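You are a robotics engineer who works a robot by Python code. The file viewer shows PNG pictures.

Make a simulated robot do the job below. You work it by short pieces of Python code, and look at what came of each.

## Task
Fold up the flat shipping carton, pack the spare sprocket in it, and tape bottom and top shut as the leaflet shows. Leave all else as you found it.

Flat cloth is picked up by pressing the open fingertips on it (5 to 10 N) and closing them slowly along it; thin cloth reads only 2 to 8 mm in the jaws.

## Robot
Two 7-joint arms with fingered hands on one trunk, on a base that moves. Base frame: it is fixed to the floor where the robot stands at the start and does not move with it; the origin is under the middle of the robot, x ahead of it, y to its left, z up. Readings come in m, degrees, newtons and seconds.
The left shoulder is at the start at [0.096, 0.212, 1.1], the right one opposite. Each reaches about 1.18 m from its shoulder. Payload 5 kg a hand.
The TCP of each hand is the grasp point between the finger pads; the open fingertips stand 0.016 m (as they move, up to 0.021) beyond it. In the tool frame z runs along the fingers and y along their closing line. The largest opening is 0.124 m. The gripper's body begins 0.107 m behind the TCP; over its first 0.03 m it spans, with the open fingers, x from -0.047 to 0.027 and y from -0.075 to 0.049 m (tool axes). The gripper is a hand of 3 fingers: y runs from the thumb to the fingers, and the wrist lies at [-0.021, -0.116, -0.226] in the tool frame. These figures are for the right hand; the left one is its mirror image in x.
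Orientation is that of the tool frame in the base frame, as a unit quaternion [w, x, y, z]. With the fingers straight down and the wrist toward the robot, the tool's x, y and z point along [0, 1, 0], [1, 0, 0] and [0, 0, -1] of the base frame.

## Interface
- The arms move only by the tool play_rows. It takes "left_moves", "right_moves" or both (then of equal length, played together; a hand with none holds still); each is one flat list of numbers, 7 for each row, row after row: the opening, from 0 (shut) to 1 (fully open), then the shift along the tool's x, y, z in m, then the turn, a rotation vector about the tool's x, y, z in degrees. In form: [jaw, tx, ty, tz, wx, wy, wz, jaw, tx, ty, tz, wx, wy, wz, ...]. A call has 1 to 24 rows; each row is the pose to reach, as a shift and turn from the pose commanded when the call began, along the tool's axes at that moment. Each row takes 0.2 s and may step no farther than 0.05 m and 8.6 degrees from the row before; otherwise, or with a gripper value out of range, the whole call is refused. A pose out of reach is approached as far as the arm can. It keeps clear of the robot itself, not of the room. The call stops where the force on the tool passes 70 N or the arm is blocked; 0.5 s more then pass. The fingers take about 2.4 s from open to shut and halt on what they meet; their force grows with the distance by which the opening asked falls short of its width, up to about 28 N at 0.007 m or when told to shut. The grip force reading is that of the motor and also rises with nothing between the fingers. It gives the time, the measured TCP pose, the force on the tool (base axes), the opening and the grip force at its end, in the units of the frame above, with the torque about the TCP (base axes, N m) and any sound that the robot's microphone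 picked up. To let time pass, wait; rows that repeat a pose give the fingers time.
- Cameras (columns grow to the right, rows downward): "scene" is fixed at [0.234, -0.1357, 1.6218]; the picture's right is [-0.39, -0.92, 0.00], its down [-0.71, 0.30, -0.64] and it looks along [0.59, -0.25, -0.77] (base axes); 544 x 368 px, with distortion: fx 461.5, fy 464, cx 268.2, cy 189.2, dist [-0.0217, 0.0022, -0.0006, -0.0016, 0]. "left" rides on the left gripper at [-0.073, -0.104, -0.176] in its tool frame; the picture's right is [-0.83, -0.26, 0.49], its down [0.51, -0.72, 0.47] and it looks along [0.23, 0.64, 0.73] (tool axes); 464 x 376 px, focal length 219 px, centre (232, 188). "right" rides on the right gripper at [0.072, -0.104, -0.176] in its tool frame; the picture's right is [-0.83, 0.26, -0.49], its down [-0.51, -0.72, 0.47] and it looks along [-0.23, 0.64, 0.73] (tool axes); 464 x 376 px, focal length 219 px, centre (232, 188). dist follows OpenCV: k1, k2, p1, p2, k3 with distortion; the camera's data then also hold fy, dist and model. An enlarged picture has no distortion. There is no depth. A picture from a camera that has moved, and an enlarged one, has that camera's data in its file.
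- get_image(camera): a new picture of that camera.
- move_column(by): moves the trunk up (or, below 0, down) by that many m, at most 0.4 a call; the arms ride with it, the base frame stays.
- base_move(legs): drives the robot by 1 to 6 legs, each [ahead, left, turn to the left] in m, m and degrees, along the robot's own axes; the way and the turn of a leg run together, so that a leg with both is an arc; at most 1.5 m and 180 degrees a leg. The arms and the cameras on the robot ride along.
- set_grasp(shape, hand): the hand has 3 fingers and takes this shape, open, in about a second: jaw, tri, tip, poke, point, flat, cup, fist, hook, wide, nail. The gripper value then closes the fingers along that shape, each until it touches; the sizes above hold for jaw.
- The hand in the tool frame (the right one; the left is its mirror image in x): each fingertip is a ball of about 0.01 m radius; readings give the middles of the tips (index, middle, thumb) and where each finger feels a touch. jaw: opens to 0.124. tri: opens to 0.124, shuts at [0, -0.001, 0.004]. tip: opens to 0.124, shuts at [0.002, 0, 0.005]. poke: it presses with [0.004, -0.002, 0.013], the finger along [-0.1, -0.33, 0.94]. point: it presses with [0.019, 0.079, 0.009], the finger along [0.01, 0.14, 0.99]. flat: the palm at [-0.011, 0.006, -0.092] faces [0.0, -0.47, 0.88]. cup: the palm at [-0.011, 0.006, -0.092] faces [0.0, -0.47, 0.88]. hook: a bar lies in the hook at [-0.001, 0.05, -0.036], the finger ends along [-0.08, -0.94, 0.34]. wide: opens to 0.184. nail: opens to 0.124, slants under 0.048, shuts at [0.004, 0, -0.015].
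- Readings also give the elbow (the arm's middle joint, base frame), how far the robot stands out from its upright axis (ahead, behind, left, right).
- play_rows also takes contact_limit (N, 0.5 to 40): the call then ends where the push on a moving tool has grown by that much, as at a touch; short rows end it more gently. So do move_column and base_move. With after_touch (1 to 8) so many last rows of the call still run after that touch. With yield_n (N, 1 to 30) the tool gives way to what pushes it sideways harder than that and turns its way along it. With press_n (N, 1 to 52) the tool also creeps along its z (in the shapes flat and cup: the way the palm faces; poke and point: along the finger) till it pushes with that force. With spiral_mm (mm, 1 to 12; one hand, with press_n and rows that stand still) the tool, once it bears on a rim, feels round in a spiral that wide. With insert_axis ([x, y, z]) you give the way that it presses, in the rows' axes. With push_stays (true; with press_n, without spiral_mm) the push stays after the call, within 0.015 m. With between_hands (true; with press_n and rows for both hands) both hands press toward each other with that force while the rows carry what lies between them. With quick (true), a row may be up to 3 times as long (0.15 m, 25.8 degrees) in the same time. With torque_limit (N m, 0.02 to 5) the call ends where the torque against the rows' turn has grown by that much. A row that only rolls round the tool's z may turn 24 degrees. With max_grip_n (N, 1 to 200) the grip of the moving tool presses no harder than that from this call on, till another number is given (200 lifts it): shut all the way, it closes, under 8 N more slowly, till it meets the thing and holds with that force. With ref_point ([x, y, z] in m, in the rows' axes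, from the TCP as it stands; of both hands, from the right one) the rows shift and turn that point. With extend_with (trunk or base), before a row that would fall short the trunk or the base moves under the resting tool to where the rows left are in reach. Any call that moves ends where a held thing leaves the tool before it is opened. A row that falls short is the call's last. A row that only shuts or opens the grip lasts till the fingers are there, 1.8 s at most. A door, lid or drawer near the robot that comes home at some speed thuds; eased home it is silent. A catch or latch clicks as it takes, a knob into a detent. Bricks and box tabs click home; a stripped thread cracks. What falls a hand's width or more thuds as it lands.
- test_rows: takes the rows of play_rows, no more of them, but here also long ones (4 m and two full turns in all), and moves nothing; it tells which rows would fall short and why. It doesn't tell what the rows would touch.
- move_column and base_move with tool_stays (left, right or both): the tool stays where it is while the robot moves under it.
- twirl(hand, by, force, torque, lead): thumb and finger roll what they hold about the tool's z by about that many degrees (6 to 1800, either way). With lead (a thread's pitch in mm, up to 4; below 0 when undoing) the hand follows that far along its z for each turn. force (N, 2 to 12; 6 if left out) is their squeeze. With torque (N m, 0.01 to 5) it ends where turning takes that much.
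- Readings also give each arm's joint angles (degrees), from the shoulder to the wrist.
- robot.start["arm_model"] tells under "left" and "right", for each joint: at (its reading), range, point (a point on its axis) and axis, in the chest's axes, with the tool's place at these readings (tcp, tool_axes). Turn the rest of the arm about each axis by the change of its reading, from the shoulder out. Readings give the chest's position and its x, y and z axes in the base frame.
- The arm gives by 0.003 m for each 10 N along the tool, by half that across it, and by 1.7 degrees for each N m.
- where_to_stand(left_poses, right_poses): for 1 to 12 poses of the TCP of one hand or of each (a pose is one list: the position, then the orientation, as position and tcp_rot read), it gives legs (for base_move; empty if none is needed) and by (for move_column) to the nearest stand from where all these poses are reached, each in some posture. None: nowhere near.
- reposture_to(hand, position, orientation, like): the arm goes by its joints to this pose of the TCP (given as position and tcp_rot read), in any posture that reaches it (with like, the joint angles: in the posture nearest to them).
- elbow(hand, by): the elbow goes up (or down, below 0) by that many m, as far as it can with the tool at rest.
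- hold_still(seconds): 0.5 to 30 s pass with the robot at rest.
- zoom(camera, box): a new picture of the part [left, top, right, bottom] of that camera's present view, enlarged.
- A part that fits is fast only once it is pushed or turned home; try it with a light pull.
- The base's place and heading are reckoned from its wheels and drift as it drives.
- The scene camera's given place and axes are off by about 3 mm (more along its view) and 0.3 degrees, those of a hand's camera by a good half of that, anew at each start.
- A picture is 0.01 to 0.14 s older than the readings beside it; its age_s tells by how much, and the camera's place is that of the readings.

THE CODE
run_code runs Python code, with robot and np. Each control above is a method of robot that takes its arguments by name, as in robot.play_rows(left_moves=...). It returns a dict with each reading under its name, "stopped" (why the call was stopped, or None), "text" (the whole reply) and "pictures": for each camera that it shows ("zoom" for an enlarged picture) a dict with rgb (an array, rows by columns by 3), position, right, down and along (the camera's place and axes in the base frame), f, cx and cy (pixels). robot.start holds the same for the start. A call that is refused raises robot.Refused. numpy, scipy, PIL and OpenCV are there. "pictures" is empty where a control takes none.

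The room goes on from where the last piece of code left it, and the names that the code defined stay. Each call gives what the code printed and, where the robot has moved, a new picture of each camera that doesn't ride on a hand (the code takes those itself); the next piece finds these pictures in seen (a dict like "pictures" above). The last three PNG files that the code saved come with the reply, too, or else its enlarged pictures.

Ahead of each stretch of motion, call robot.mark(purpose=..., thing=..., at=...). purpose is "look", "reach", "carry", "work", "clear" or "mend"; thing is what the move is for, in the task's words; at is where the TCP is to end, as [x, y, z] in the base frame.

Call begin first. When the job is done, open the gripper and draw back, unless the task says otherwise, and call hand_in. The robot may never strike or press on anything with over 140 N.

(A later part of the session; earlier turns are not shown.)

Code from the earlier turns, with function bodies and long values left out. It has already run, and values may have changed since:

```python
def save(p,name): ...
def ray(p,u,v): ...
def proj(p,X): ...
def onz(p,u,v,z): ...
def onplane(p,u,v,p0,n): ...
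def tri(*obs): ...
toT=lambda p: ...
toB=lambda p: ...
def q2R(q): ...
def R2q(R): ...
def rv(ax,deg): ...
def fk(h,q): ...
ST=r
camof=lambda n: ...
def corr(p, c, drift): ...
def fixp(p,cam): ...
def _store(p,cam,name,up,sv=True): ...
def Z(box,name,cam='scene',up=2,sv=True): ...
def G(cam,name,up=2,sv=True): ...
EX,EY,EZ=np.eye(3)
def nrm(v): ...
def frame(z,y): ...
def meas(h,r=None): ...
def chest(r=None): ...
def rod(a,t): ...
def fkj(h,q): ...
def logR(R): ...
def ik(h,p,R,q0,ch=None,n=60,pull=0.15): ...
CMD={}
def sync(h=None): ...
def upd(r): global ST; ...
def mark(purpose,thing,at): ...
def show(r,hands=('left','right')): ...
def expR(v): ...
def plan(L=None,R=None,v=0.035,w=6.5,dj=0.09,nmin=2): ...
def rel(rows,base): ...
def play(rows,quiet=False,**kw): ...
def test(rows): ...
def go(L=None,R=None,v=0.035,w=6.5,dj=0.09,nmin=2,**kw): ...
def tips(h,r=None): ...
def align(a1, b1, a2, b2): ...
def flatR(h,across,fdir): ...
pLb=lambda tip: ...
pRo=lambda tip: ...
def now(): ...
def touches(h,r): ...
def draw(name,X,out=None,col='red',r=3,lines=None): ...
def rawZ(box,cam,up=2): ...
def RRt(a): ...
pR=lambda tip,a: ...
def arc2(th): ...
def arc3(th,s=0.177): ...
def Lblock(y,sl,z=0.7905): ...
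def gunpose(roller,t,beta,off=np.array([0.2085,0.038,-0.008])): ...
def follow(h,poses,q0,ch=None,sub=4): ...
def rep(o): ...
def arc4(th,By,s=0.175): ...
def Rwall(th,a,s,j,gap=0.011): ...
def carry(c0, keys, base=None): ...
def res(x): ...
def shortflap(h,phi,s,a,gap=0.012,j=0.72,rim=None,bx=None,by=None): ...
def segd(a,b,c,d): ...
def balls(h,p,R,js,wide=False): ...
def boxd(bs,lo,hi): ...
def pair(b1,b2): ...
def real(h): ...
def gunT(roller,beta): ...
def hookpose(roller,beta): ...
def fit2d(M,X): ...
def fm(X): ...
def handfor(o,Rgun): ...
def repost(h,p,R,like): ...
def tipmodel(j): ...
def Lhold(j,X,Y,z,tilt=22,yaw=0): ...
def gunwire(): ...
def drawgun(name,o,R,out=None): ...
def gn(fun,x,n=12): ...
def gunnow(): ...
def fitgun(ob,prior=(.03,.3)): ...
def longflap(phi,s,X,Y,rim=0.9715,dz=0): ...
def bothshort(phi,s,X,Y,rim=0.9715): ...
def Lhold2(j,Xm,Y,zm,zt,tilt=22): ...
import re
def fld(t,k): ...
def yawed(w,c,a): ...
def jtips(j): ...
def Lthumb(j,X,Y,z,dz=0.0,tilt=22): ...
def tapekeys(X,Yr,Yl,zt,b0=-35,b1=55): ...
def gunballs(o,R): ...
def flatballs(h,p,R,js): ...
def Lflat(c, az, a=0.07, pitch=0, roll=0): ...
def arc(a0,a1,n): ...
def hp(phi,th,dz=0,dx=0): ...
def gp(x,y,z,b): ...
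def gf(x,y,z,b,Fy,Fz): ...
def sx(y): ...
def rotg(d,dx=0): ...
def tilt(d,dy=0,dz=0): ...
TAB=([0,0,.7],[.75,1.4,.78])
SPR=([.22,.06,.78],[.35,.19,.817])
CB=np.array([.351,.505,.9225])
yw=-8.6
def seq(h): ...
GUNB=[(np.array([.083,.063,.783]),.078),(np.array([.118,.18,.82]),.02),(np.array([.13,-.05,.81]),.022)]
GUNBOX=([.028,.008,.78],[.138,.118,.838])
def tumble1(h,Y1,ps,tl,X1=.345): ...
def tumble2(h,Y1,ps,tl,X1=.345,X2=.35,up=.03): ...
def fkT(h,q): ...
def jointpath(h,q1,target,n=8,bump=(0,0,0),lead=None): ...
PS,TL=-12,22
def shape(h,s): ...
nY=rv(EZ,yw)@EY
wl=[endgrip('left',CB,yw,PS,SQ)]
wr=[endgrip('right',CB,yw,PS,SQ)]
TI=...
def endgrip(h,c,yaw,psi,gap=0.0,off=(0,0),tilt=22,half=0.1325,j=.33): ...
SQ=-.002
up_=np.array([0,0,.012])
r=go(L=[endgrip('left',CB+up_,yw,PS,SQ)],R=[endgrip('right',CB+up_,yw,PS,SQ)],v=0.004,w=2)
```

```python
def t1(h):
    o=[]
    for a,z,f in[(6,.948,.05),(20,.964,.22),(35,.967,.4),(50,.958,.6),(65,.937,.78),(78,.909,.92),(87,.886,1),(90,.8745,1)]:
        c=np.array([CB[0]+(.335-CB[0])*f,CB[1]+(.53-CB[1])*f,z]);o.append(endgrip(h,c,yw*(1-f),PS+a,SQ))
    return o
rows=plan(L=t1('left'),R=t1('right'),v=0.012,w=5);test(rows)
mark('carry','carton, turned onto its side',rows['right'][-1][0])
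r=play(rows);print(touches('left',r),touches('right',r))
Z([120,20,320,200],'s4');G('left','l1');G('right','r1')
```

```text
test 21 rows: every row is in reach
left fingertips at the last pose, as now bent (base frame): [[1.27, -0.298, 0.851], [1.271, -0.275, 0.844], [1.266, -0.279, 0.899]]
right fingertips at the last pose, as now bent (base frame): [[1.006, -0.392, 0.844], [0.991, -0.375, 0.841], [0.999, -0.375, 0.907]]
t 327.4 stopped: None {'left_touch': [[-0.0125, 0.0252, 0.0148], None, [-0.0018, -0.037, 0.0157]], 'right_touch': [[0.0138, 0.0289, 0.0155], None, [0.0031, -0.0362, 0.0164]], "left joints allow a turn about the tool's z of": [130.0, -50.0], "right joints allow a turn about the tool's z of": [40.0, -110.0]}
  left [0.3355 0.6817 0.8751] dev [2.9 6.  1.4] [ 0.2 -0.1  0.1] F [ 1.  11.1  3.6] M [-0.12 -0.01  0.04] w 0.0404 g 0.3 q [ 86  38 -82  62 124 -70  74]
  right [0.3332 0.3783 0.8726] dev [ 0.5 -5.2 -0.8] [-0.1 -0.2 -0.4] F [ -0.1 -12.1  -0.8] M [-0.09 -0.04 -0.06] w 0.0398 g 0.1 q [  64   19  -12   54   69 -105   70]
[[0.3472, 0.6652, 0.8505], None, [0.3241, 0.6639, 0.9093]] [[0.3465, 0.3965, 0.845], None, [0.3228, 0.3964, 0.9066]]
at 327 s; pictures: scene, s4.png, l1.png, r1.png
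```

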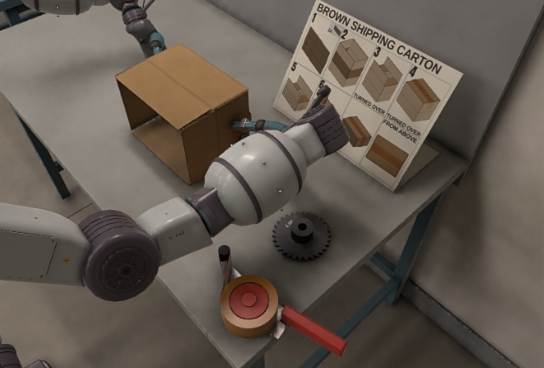

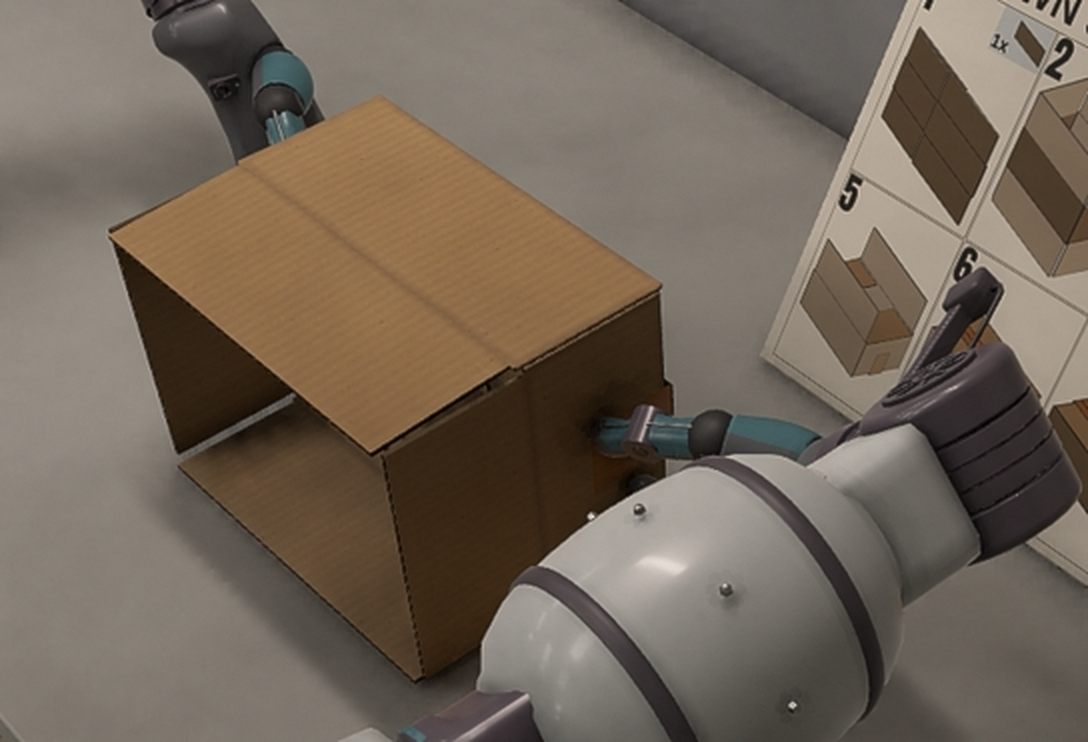

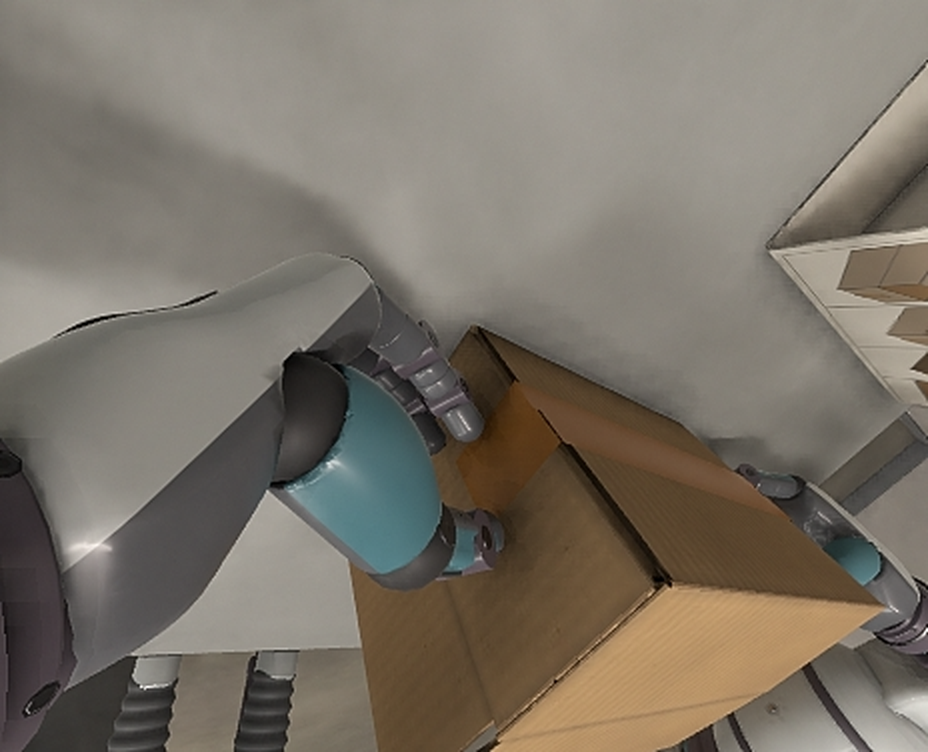

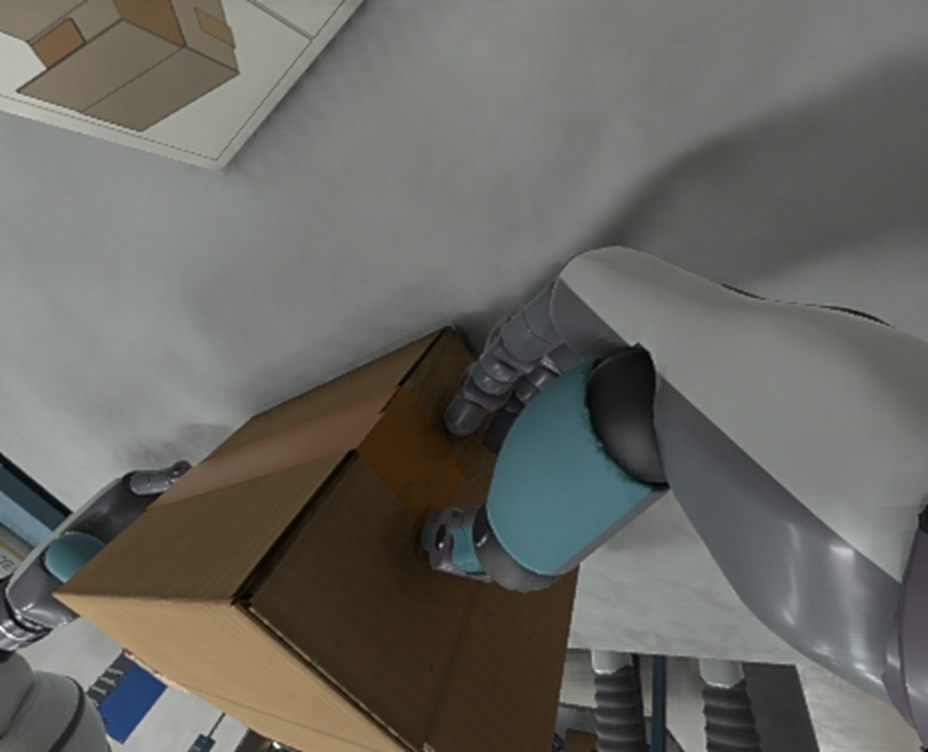

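```python
C=[onz('s4',*uv,.966) for uv in [(381,96),(661,287),(240,163),(512,368),(109,235),(374,453)]];print(np.round(C,4))
print(tri(('s4',661,287),('r1',238,603)),tri(('s4',381,96),('l1',668,586)))
for up in(.025,.04):
    w=endgrip('right',[.335,.53,.873],0,PS,.02,(-.01,up));q,e,m,js=ik('right',w[0],w[1],[35,14,7,92,76,-52,9],pull=0);b=balls('right',w[0],w[1],js)
    print(q.round(0),js[3].round(3),js[5].round(3),boxd(b,*GUNBOX),pair(b,GUNB[1:]),boxd(b,*TAB))
    w=endgrip('right',[.335,.53,.8305],0,PS+90,0,(up,.01));q,e,m,js=ik('right',w[0],w[1],ST['right_joint angles'],pull=0);b=balls('right',w[0],w[1],js)
    print(q.round(0),e,js[3].round(3),js[5].round(3),boxd(b,*GUNBOX),boxd(b,*SPR),boxd(b,*TAB))
```

```text
[[0.3783 0.6617 0.966 ]
 [0.3816 0.4035 0.966 ]
 [0.2762 0.6605 0.966 ]
 [0.2795 0.4052 0.966 ]
 [0.1834 0.6514 0.966 ]
 [0.1879 0.4006 0.966 ]]
(array([0.3786, 0.3998, 0.9692]), array([0.0003, 0.0003])) (array([0.3787, 0.662 , 0.9657]), array([0.0002, 0.0002]))
[ 37.  16.   5.  83.  85. -58.  -2.] [-0.243  0.22   0.875] [0.191 0.149 0.932] 0.016632103235668536 0.016336789359579666 0.044393862496607414
[  69.   17.  -14.   41.   67. -101.   63.] 2.2887833992611187e-16 [-0.044  0.221  1.023] [0.394 0.169 0.975] 0.10302280134518842 0.05831405583600347 -0.0012115675411992002
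[ 38.  16.   5.  85.  84. -58.  -0.] [-0.241  0.218  0.876] [0.191 0.149 0.947] 0.02211846004308797 0.025598550687530686 0.05324109588341801
[  73.   16.  -15.   34.   66. -100.   60.] 6.574029810705878e-16 [-0.024  0.229  1.046] [0.409 0.169 0.975] 0.11896471442964364 0.0646448280660846 -0.0012115675411992002
at 327 s; pictures: none, as the robot has not moved
```

```python
C2=np.array([.328,.531,.873]);OFF=np.array([-.007,0,.033])
def g2(h,gap,a=0,c=C2,ps=None,f=1):
    v=rv(EY,a)@OFF*f;return endgrip(h,c,0,PS+a if ps is None else ps,gap,(v[0],v[2]))
def rg(h):
    p0,R0=CMD[h];sg=1 if h=='right' else -1
    return [(p0+[0,-sg*.017,.001],R0,.33),g2(h,.024,ps=60,f=.4),g2(h,.024,ps=25,f=.9),g2(h,.018,ps=PS+3),g2(h,.006)]
rows=plan(L=rg('left'),R=rg('right'),v=0.012,w=7)
mark('reach','carton, to turn it upright',rows['right'][-1][0])
r=play(rows);print(boxd(real('right'),*GUNBOX),pair(real('right'),GUNB[1:]))
r=go(L=[g2('left',SQ)],R=[g2('right',SQ)],v=0.004);print(touches('left',r),touches('right',r))
Z([120,20,320,200],'s4')
```

```text
t 328.6 stopped: stopped in row 4 (left hand): the held thing left the tool; the commanded pose is now the measured one {"left joints allow a turn about the tool's z of": [130.0, -50.0], "right joints allow a turn about the tool's z of": [40.0, -110.0], 'stopped in row 4 (left hand)': 'the held thing left the tool; the commanded pose is now the measured one'}
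  left [0.3336 0.6892 0.8735] dev [0. 0. 0.] [0. 0. 0.] F [ 1.2 -0.5 -1. ] M [-0.04  0.   -0.02] w 0.0421 g 0.2 q [ 86  39 -82  62 124 -69  73]
  right [0.3334 0.3732 0.8726] dev [0. 0. 0.] [0. 0. 0.] F [ 0.2  0.2 -0.8] M [ 0.03 -0.04  0.02] w 0.0405 g 0.0 q [  64   19  -12   54   69 -105   69]
0.09558494066984403 0.08760009518264461
t 332.3 stopped: None {'left_touch': [None, None, [-0.0052, -0.0345, 0.0164]], 'right_touch': [[0.0127, 0.0309, 0.0165], None, [0.0037, -0.0347, 0.0161]], "left joints allow a turn about the tool's z of": [160.0, 0.0], "right joints allow a turn about the tool's z of": [190.0, -150.0]}
  left [0.3213 0.684  0.9068] dev [-0.6  7.3  3.1] [ 0.4 -0.2 -0. ] F [-0.9  9.8  4.3] M [ 0.01  0.15 -0.36] w 0.0416 g 0.1 q [ 46  44 -40  92 115 -16   0]
  right [0.3226 0.379  0.907 ] dev [ 0.5 -5.6  3.3] [-0.1  0.1 -0.1] F [  2.2 -10.6   0. ] M [0.03 0.12 0.01] w 0.0405 g 0.1 q [ 37  14   6  86  82 -59   0]
[None, None, [0.289, 0.6646, 0.8985]] [[0.3526, 0.3977, 0.9191], None, [0.29, 0.3969, 0.8975]]
at 332 s; pictures: scene, s4.png
```

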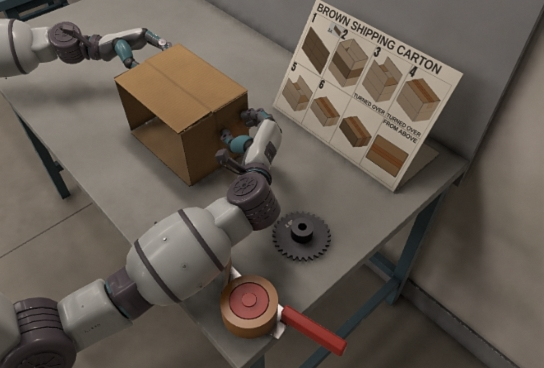

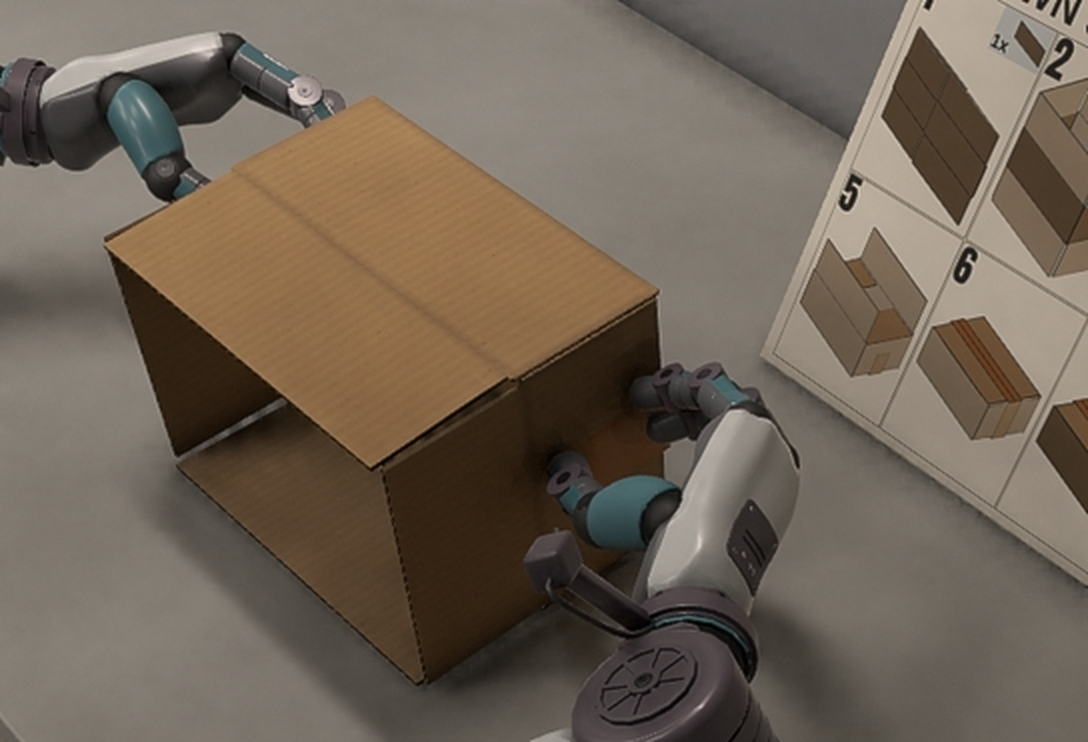

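```python
def play2(rows,**kw):
    # as play, but goes on after the report that a held thing has left the hand (used only when letting go)
    n=max(len(x) for x in rows.values());i0=0
    while i0<n:
        i1=min(n,i0+24) if n-i0<=24 else i0+int(np.ceil((n-i0)/np.ceil((n-i0)/24)))
        r=play({h:x[i0:i1] for h,x in rows.items()},quiet=True,**kw)
        if r['stopped'] is None: i0=i1;continue
        print('  ..',r['stopped'])
        if 'held thing left' not in r['stopped']: break
        k=int(re.search(r'row (\d+)',r['stopped']).group(1));rest={h:x[i0+k-1:] for h,x in rows.items()}
        rows=plan(L=rest.get('left'),R=rest.get('right'),v=0.045,w=8,dj=.1);n=max(len(x) for x in rows.values());i0=0
    show(r,list(rows));return r
TI['left']=(TI['left'][0],TI['left'][1]+[0,0,.0016])
def t2(h):
    return [g2(h,SQ,a,np.array([.328+.007*f,.531,z])) for a,z,f in[(2,.883,0),(10,.892,.1),(30,.898,.35),(45,.894,.5),(60,.883,.7),(75,.861,.9),(86,.840,1),(90,.833,1)]]
rows=plan(L=t2('left'),R=t2('right'),v=0.01,w=5);test(rows)
mark('carry','carton, turned upright',rows['right'][-1][0])
r=play({h:x[:5] for h,x in rows.items()});print(touches('left',r),touches('right',r))
ok=all(sum(t is not None for t in touches(h,r))>=2 for h in('left','right'))
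if ok and r['stopped'] is None:
    r=play({h:x[5:] for h,x in rows.items()});print(touches('left',r),touches('right',r))
Z([120,20,320,200],'s4');G('left','l1');G('right','r1')
```

```text
test 21 rows: every row is in reach
left fingertips at the last pose, as now bent (base frame): [[1.281, -0.329, 0.812], [1.282, -0.306, 0.808], [1.276, -0.31, 0.87]]
right fingertips at the last pose, as now bent (base frame): [[1.015, -0.423, 0.813], [1.0, -0.406, 0.809], [1.008, -0.405, 0.871]]
t 333.7 stopped: None {'left_touch': [[-0.0139, 0.032, 0.0161], None, [-0.0043, -0.0365, 0.0167]], 'right_touch': [[0.0143, 0.0308, 0.0158], None, [0.0055, -0.036, 0.0163]], "left joints allow a turn about the tool's z of": [0.0, 0.0], "right joints allow a turn about the tool's z of": [170.0, -110.0]}
  left [0.334  0.6818 0.9261] dev [1.5 4.3 0.1] [ 0.2 -0.5  0.5] F [ 0.6  9.  -0.2] M [0.01 0.01 0.06] w 0.0423 g 0.1 q [ 68  52 -66  92 109 -14  32]
  right [0.3323 0.3775 0.9294] dev [-0.4 -7.1  3.7] [-0.2 -0.2 -0.3] F [ 0.1 -9.2  0.4] M [ 0.03  0.01 -0.03] w 0.0409 g 0.0 q [ 42  18   2  88  73 -65  24]
[[0.3674, 0.6634, 0.9304], None, [0.2983, 0.6628, 0.9267]] [[0.3645, 0.396, 0.9341], None, [0.2972, 0.3964, 0.9314]]
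t 337.5 stopped: None {'left_touch': [[-0.0139, 0.032, 0.0169], [0.017, 0.0704, -0.0383], [-0.0045, -0.0351, 0.0165]], 'right_touch': [[0.0133, 0.0316, 0.0166], [-0.0166, 0.0699, -0.0381], [0.005, -0.0364, 0.016]], "left joints allow a turn about the tool's z of": [100.0, -30.0], "right joints allow a turn about the tool's z of": [20.0, -90.0]}
  left [0.3686 0.6839 0.8458] dev [2.6 6.4 6.6] [ 0.8 -1.7 -0. ] F [ 5.4 11.6 18. ] M [ 0.78 -0.59 -0.26] w 0.0381 g 0.2 q [ 85  31 -80  48 124 -73  66]
  right [0.3675 0.3786 0.8462] dev [ 1.7 -6.   7.3] [-0.6 -1.2  0.2] F [  4.9 -10.3  13. ] M [-0.45 -0.4   0.18] w 0.0383 g 0.0 q [  71   17  -15   38   67 -100   61]
[[0.3828, 0.6649, 0.8151], [0.3831, 0.7298, 0.7795], [0.3586, 0.6649, 0.8784]] [[0.3809, 0.3972, 0.8158], [0.3818, 0.3333, 0.7802], [0.3581, 0.3972, 0.8804]]
at 337 s; pictures: scene, s4.png, l1.png, r1.png
```

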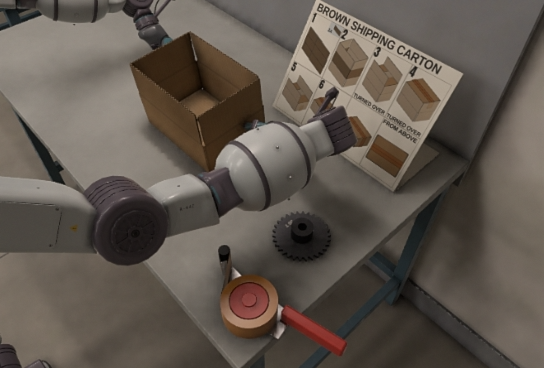

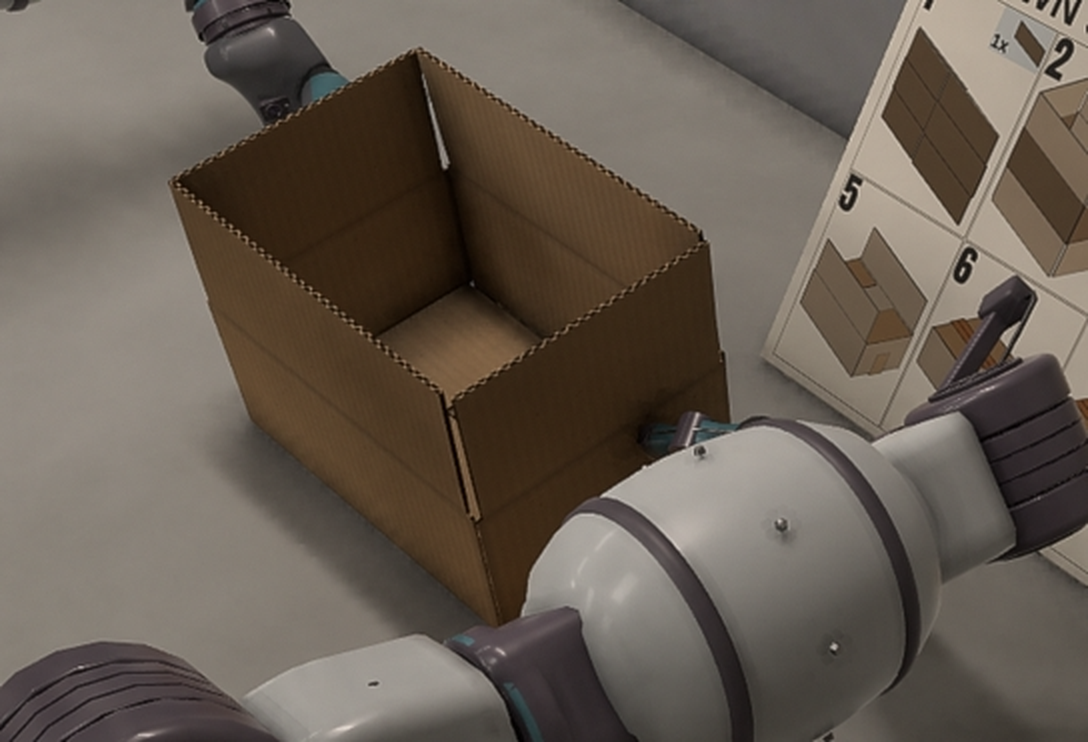

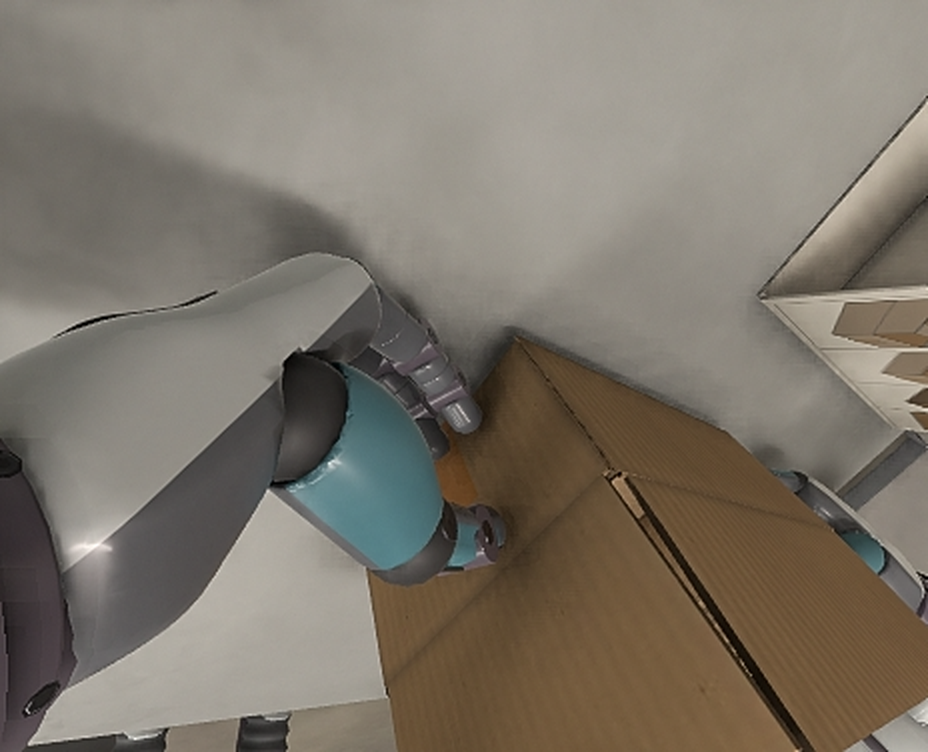

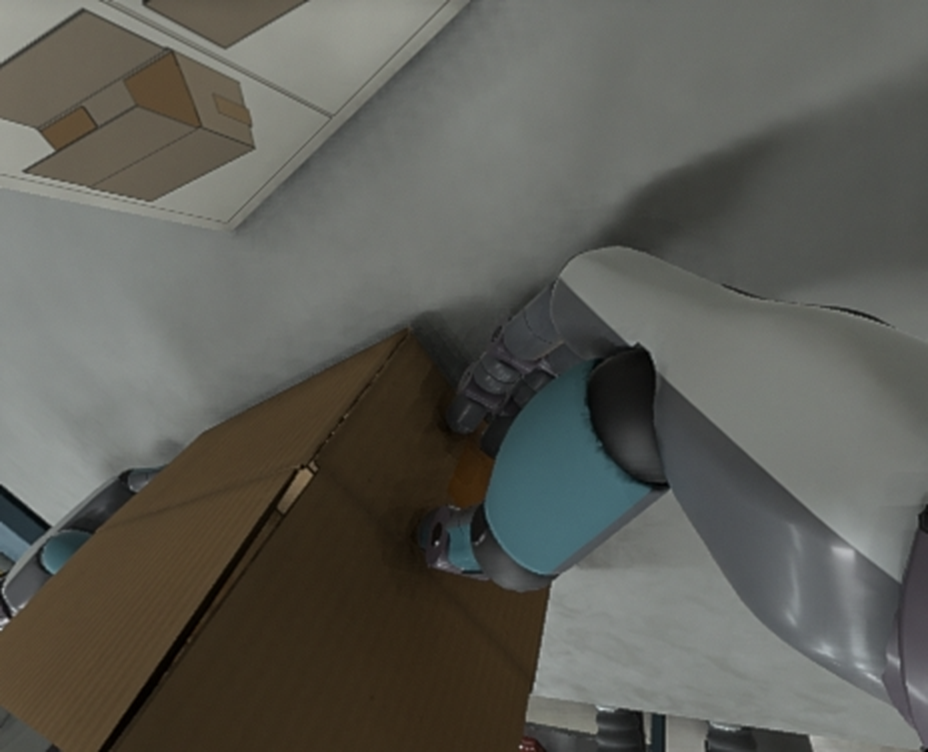

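```python
def rel_(h):
    p0,R0=CMD[h];sg=1 if h=='right' else -1
    return [(p0+[0,-sg*.004,.005],R0,.33),(p0+[0,-sg*.018,.011],R0,.33),(p0+[0,-sg*.045,.035],R0,.4)]
rows=plan(L=rel_('left'),R=rel_('right'),v=0.012)
mark('clear','carton',rows['right'][-1][0])
r=play2(rows)
Z([120,20,320,200],'s4');G('left','l1');G('right','r1')
```

```text
t 339.9 stopped: None {"left joints allow a turn about the tool's z of": [110.0, -30.0], "right joints allow a turn about the tool's z of": [20.0, -90.0]}
  left [0.3653 0.7227 0.8755] dev [-0.7  0.3  1.3] [-0.1 -0.2  0. ] F [ 0.1  0.1 -0.1] M [-0.03 -0.01 -0.03] w 0.0482 g 0.0 q [ 86  35 -79  50 126 -76  67]
  right [0.3646 0.3391 0.875 ] dev [-1.2 -0.5  1.1] [ 0.1  0.2 -0.2] F [ 1.8 -0.3  0. ] M [-0.05 -0.01 -0.01] w 0.0495 g 0.1 q [  72   19  -13   40   68 -105   62]
at 340 s; pictures: scene, s4.png, l1.png, r1.png
```

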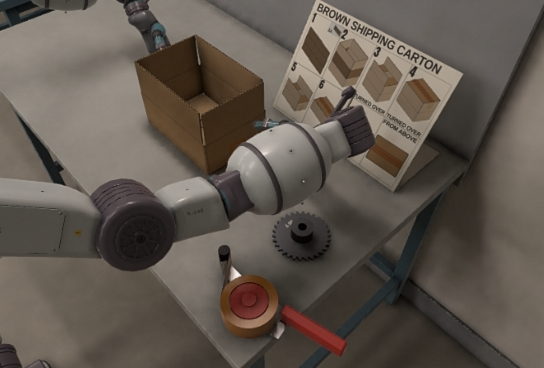

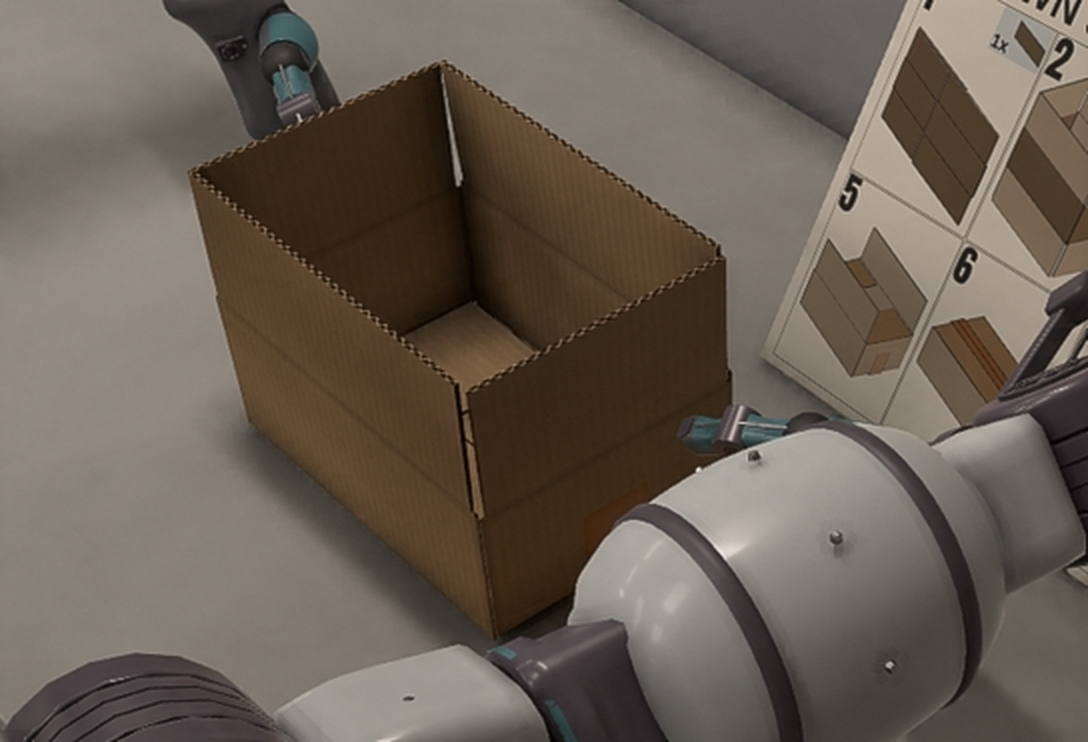

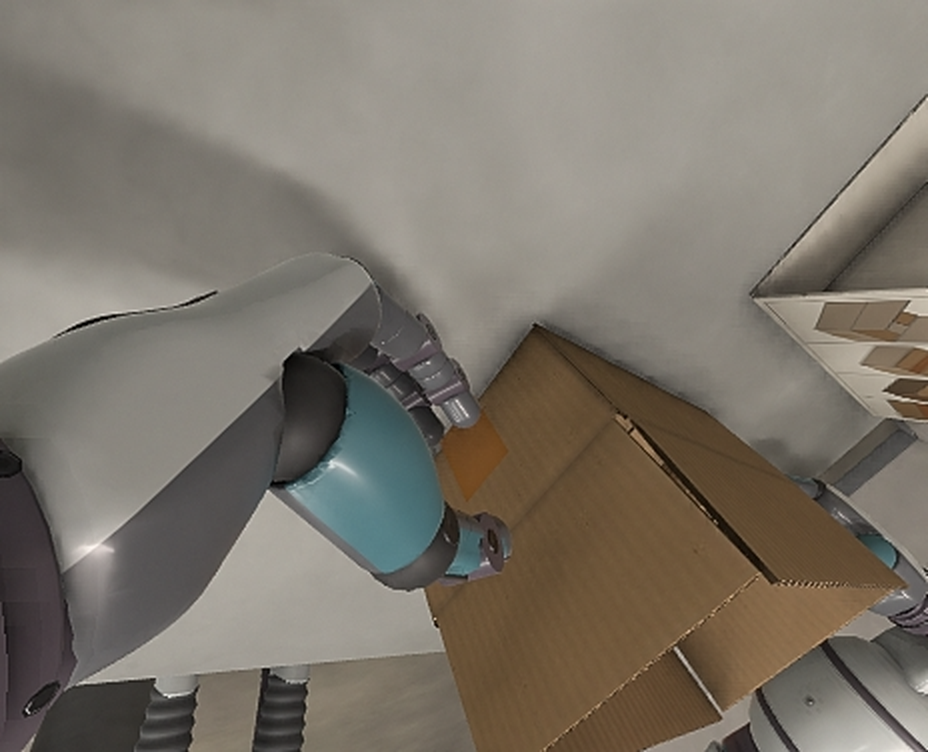

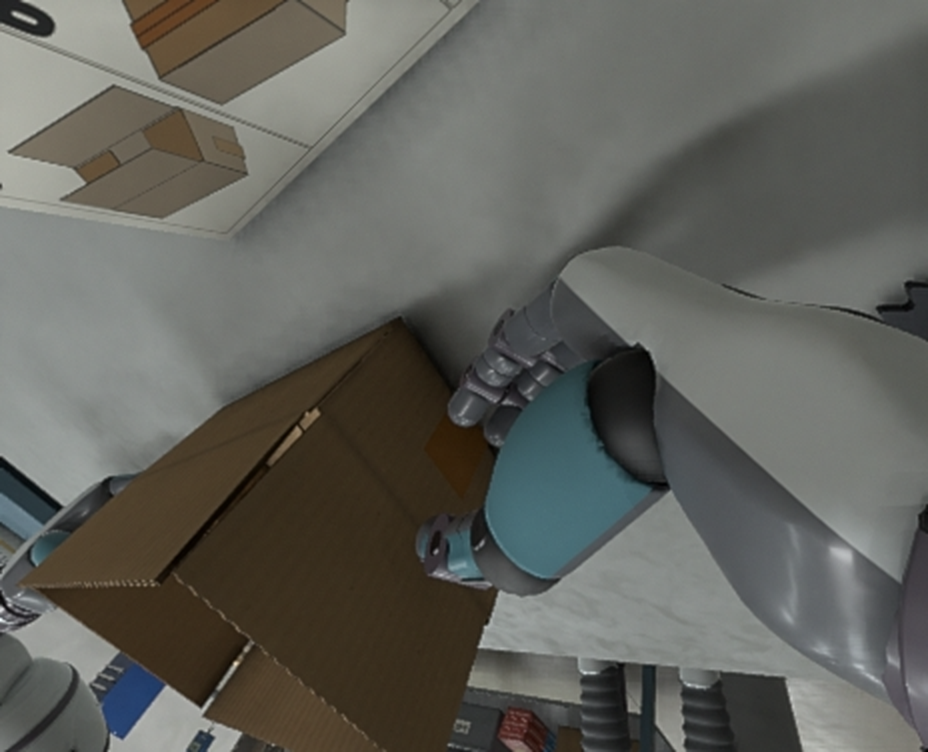

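```python
import inspect, time
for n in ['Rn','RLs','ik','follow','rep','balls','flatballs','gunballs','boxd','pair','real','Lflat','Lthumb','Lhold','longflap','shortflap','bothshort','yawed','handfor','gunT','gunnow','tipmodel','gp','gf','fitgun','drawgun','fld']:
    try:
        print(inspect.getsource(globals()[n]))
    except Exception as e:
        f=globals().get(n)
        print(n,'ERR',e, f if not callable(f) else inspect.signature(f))
for n in ['TAB','SPR','BOX','GUNBOX','GUNB','FT','FM','YAW','GT','GO','G0','RG0','RGe','PPARK','pg','Rg','pe']:
    print(n,globals().get(n))
G('scene','s5');G('left','l2');G('right','r2')
```

```text
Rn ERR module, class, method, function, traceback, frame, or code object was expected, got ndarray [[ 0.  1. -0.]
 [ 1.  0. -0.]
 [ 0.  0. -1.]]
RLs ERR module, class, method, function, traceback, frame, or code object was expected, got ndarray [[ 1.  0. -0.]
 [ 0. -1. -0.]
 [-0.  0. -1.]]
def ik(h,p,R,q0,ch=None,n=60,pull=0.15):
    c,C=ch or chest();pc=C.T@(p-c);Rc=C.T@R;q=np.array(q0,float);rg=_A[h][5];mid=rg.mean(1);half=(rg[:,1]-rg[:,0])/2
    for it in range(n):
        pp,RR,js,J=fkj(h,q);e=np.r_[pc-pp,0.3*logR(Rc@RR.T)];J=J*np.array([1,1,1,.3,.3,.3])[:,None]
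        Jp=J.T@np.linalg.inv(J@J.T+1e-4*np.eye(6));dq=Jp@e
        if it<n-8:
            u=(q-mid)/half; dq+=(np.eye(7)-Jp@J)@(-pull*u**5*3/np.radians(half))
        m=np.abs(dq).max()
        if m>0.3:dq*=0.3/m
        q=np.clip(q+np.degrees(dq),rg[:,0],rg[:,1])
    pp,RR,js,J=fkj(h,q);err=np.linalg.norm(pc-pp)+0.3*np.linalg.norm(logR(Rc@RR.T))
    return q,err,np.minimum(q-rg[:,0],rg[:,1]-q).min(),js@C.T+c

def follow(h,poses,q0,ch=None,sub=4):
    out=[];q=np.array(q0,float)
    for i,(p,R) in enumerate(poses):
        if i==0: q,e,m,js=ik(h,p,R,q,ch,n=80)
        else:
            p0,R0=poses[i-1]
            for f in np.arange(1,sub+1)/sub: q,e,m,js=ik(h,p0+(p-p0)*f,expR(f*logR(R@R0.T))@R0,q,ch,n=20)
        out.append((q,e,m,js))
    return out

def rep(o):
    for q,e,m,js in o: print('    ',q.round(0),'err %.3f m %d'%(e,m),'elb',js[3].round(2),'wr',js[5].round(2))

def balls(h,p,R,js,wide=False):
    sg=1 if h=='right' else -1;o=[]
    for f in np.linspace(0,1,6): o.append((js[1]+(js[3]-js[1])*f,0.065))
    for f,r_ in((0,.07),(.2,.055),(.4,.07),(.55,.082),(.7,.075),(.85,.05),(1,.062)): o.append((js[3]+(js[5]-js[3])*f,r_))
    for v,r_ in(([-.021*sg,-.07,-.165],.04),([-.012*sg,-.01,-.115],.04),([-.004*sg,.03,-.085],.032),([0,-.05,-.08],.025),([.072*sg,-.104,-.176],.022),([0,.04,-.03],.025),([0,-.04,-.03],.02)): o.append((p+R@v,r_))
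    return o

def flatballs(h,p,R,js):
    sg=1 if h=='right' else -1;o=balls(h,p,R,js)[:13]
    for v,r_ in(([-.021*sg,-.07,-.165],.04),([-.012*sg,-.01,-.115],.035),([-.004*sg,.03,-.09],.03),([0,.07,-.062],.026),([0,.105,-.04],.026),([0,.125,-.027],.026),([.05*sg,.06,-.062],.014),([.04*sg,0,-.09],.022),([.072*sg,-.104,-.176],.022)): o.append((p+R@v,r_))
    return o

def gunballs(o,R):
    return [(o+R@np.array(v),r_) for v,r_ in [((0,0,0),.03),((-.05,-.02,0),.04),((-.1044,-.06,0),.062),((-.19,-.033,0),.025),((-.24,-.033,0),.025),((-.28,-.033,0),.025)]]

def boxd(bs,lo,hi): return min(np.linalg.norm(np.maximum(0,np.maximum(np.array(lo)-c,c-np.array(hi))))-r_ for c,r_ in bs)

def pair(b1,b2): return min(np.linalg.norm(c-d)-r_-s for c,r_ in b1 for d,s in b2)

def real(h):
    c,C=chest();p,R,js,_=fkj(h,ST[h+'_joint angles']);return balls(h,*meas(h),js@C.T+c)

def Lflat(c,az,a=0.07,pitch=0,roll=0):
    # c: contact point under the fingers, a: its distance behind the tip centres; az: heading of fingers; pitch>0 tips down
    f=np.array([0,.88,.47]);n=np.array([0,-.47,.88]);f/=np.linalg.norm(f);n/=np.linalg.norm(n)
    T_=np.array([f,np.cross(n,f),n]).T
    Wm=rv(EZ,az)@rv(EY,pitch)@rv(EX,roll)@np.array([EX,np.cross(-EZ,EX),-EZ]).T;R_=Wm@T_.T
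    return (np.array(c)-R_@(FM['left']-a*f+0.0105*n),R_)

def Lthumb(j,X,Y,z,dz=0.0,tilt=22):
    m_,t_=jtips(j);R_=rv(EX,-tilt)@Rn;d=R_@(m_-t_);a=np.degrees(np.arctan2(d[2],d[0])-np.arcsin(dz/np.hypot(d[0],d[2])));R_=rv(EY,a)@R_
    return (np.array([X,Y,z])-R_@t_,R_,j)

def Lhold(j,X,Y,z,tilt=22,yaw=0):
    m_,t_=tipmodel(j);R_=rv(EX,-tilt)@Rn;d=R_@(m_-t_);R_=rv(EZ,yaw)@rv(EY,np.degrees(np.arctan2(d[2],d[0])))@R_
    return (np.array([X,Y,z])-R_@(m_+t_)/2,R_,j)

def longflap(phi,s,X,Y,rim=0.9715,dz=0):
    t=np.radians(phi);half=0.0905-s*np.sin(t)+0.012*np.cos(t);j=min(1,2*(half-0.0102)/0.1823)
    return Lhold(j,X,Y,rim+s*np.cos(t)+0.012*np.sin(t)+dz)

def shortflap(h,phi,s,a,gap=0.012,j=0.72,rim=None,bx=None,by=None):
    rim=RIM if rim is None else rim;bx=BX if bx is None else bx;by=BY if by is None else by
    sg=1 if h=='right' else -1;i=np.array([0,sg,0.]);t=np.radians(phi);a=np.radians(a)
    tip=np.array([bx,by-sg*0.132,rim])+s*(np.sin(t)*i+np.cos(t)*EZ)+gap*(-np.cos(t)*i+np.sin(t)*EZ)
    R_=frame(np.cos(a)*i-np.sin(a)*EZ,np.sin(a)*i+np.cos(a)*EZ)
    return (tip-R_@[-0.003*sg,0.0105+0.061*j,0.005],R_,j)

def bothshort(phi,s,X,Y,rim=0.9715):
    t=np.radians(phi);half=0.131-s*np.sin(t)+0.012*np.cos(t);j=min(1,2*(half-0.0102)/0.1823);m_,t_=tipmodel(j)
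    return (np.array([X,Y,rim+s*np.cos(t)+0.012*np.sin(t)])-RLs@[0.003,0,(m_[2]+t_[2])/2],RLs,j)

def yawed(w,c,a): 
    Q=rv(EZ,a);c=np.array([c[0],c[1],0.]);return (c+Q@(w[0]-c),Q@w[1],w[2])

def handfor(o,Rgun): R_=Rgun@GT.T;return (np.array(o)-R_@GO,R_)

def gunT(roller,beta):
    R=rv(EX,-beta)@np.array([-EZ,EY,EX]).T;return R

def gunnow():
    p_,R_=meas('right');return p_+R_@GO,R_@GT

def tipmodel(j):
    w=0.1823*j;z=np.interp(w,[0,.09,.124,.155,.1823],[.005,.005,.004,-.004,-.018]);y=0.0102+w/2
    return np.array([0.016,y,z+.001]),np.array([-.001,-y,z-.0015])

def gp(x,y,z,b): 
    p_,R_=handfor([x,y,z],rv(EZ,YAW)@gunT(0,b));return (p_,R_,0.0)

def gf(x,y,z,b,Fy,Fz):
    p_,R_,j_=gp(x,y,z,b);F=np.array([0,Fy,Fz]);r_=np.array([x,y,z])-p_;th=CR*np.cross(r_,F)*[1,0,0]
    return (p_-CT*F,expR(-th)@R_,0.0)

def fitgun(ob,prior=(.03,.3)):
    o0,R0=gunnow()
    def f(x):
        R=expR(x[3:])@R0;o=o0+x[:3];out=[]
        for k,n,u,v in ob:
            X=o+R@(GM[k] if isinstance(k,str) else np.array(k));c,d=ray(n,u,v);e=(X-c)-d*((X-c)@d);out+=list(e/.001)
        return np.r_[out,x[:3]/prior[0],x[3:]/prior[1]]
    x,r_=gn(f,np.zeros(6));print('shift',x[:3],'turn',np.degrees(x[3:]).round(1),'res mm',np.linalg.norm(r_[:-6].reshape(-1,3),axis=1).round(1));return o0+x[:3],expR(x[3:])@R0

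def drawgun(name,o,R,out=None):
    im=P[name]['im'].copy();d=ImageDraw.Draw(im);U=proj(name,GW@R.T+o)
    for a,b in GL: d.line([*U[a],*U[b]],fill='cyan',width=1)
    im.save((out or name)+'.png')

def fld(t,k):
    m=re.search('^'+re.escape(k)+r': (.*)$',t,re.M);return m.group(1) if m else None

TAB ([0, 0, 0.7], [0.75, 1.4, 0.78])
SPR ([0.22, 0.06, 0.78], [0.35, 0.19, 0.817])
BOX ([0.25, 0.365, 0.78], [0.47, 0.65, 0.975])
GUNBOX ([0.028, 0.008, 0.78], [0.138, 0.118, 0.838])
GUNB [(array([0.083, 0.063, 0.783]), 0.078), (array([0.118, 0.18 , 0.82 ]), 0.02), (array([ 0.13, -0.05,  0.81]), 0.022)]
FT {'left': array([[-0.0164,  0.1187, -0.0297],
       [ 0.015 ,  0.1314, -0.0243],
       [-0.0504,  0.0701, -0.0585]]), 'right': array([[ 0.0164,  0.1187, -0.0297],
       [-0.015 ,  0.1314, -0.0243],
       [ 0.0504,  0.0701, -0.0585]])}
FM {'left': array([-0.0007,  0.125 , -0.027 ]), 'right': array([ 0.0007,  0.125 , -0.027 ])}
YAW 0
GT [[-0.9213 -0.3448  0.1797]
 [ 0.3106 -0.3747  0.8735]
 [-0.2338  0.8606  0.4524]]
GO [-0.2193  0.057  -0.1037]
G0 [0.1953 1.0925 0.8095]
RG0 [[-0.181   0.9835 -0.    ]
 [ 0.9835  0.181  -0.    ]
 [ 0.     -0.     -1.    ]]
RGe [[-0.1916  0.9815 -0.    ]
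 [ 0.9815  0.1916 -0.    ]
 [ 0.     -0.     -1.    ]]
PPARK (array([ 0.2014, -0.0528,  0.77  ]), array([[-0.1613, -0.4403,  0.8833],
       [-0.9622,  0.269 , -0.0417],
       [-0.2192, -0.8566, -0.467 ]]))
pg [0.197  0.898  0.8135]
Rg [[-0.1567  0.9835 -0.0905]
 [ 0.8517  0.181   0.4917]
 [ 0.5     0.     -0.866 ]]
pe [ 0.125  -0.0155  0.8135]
at 340 s; pictures: s5.png, l2.png, r2.png
```

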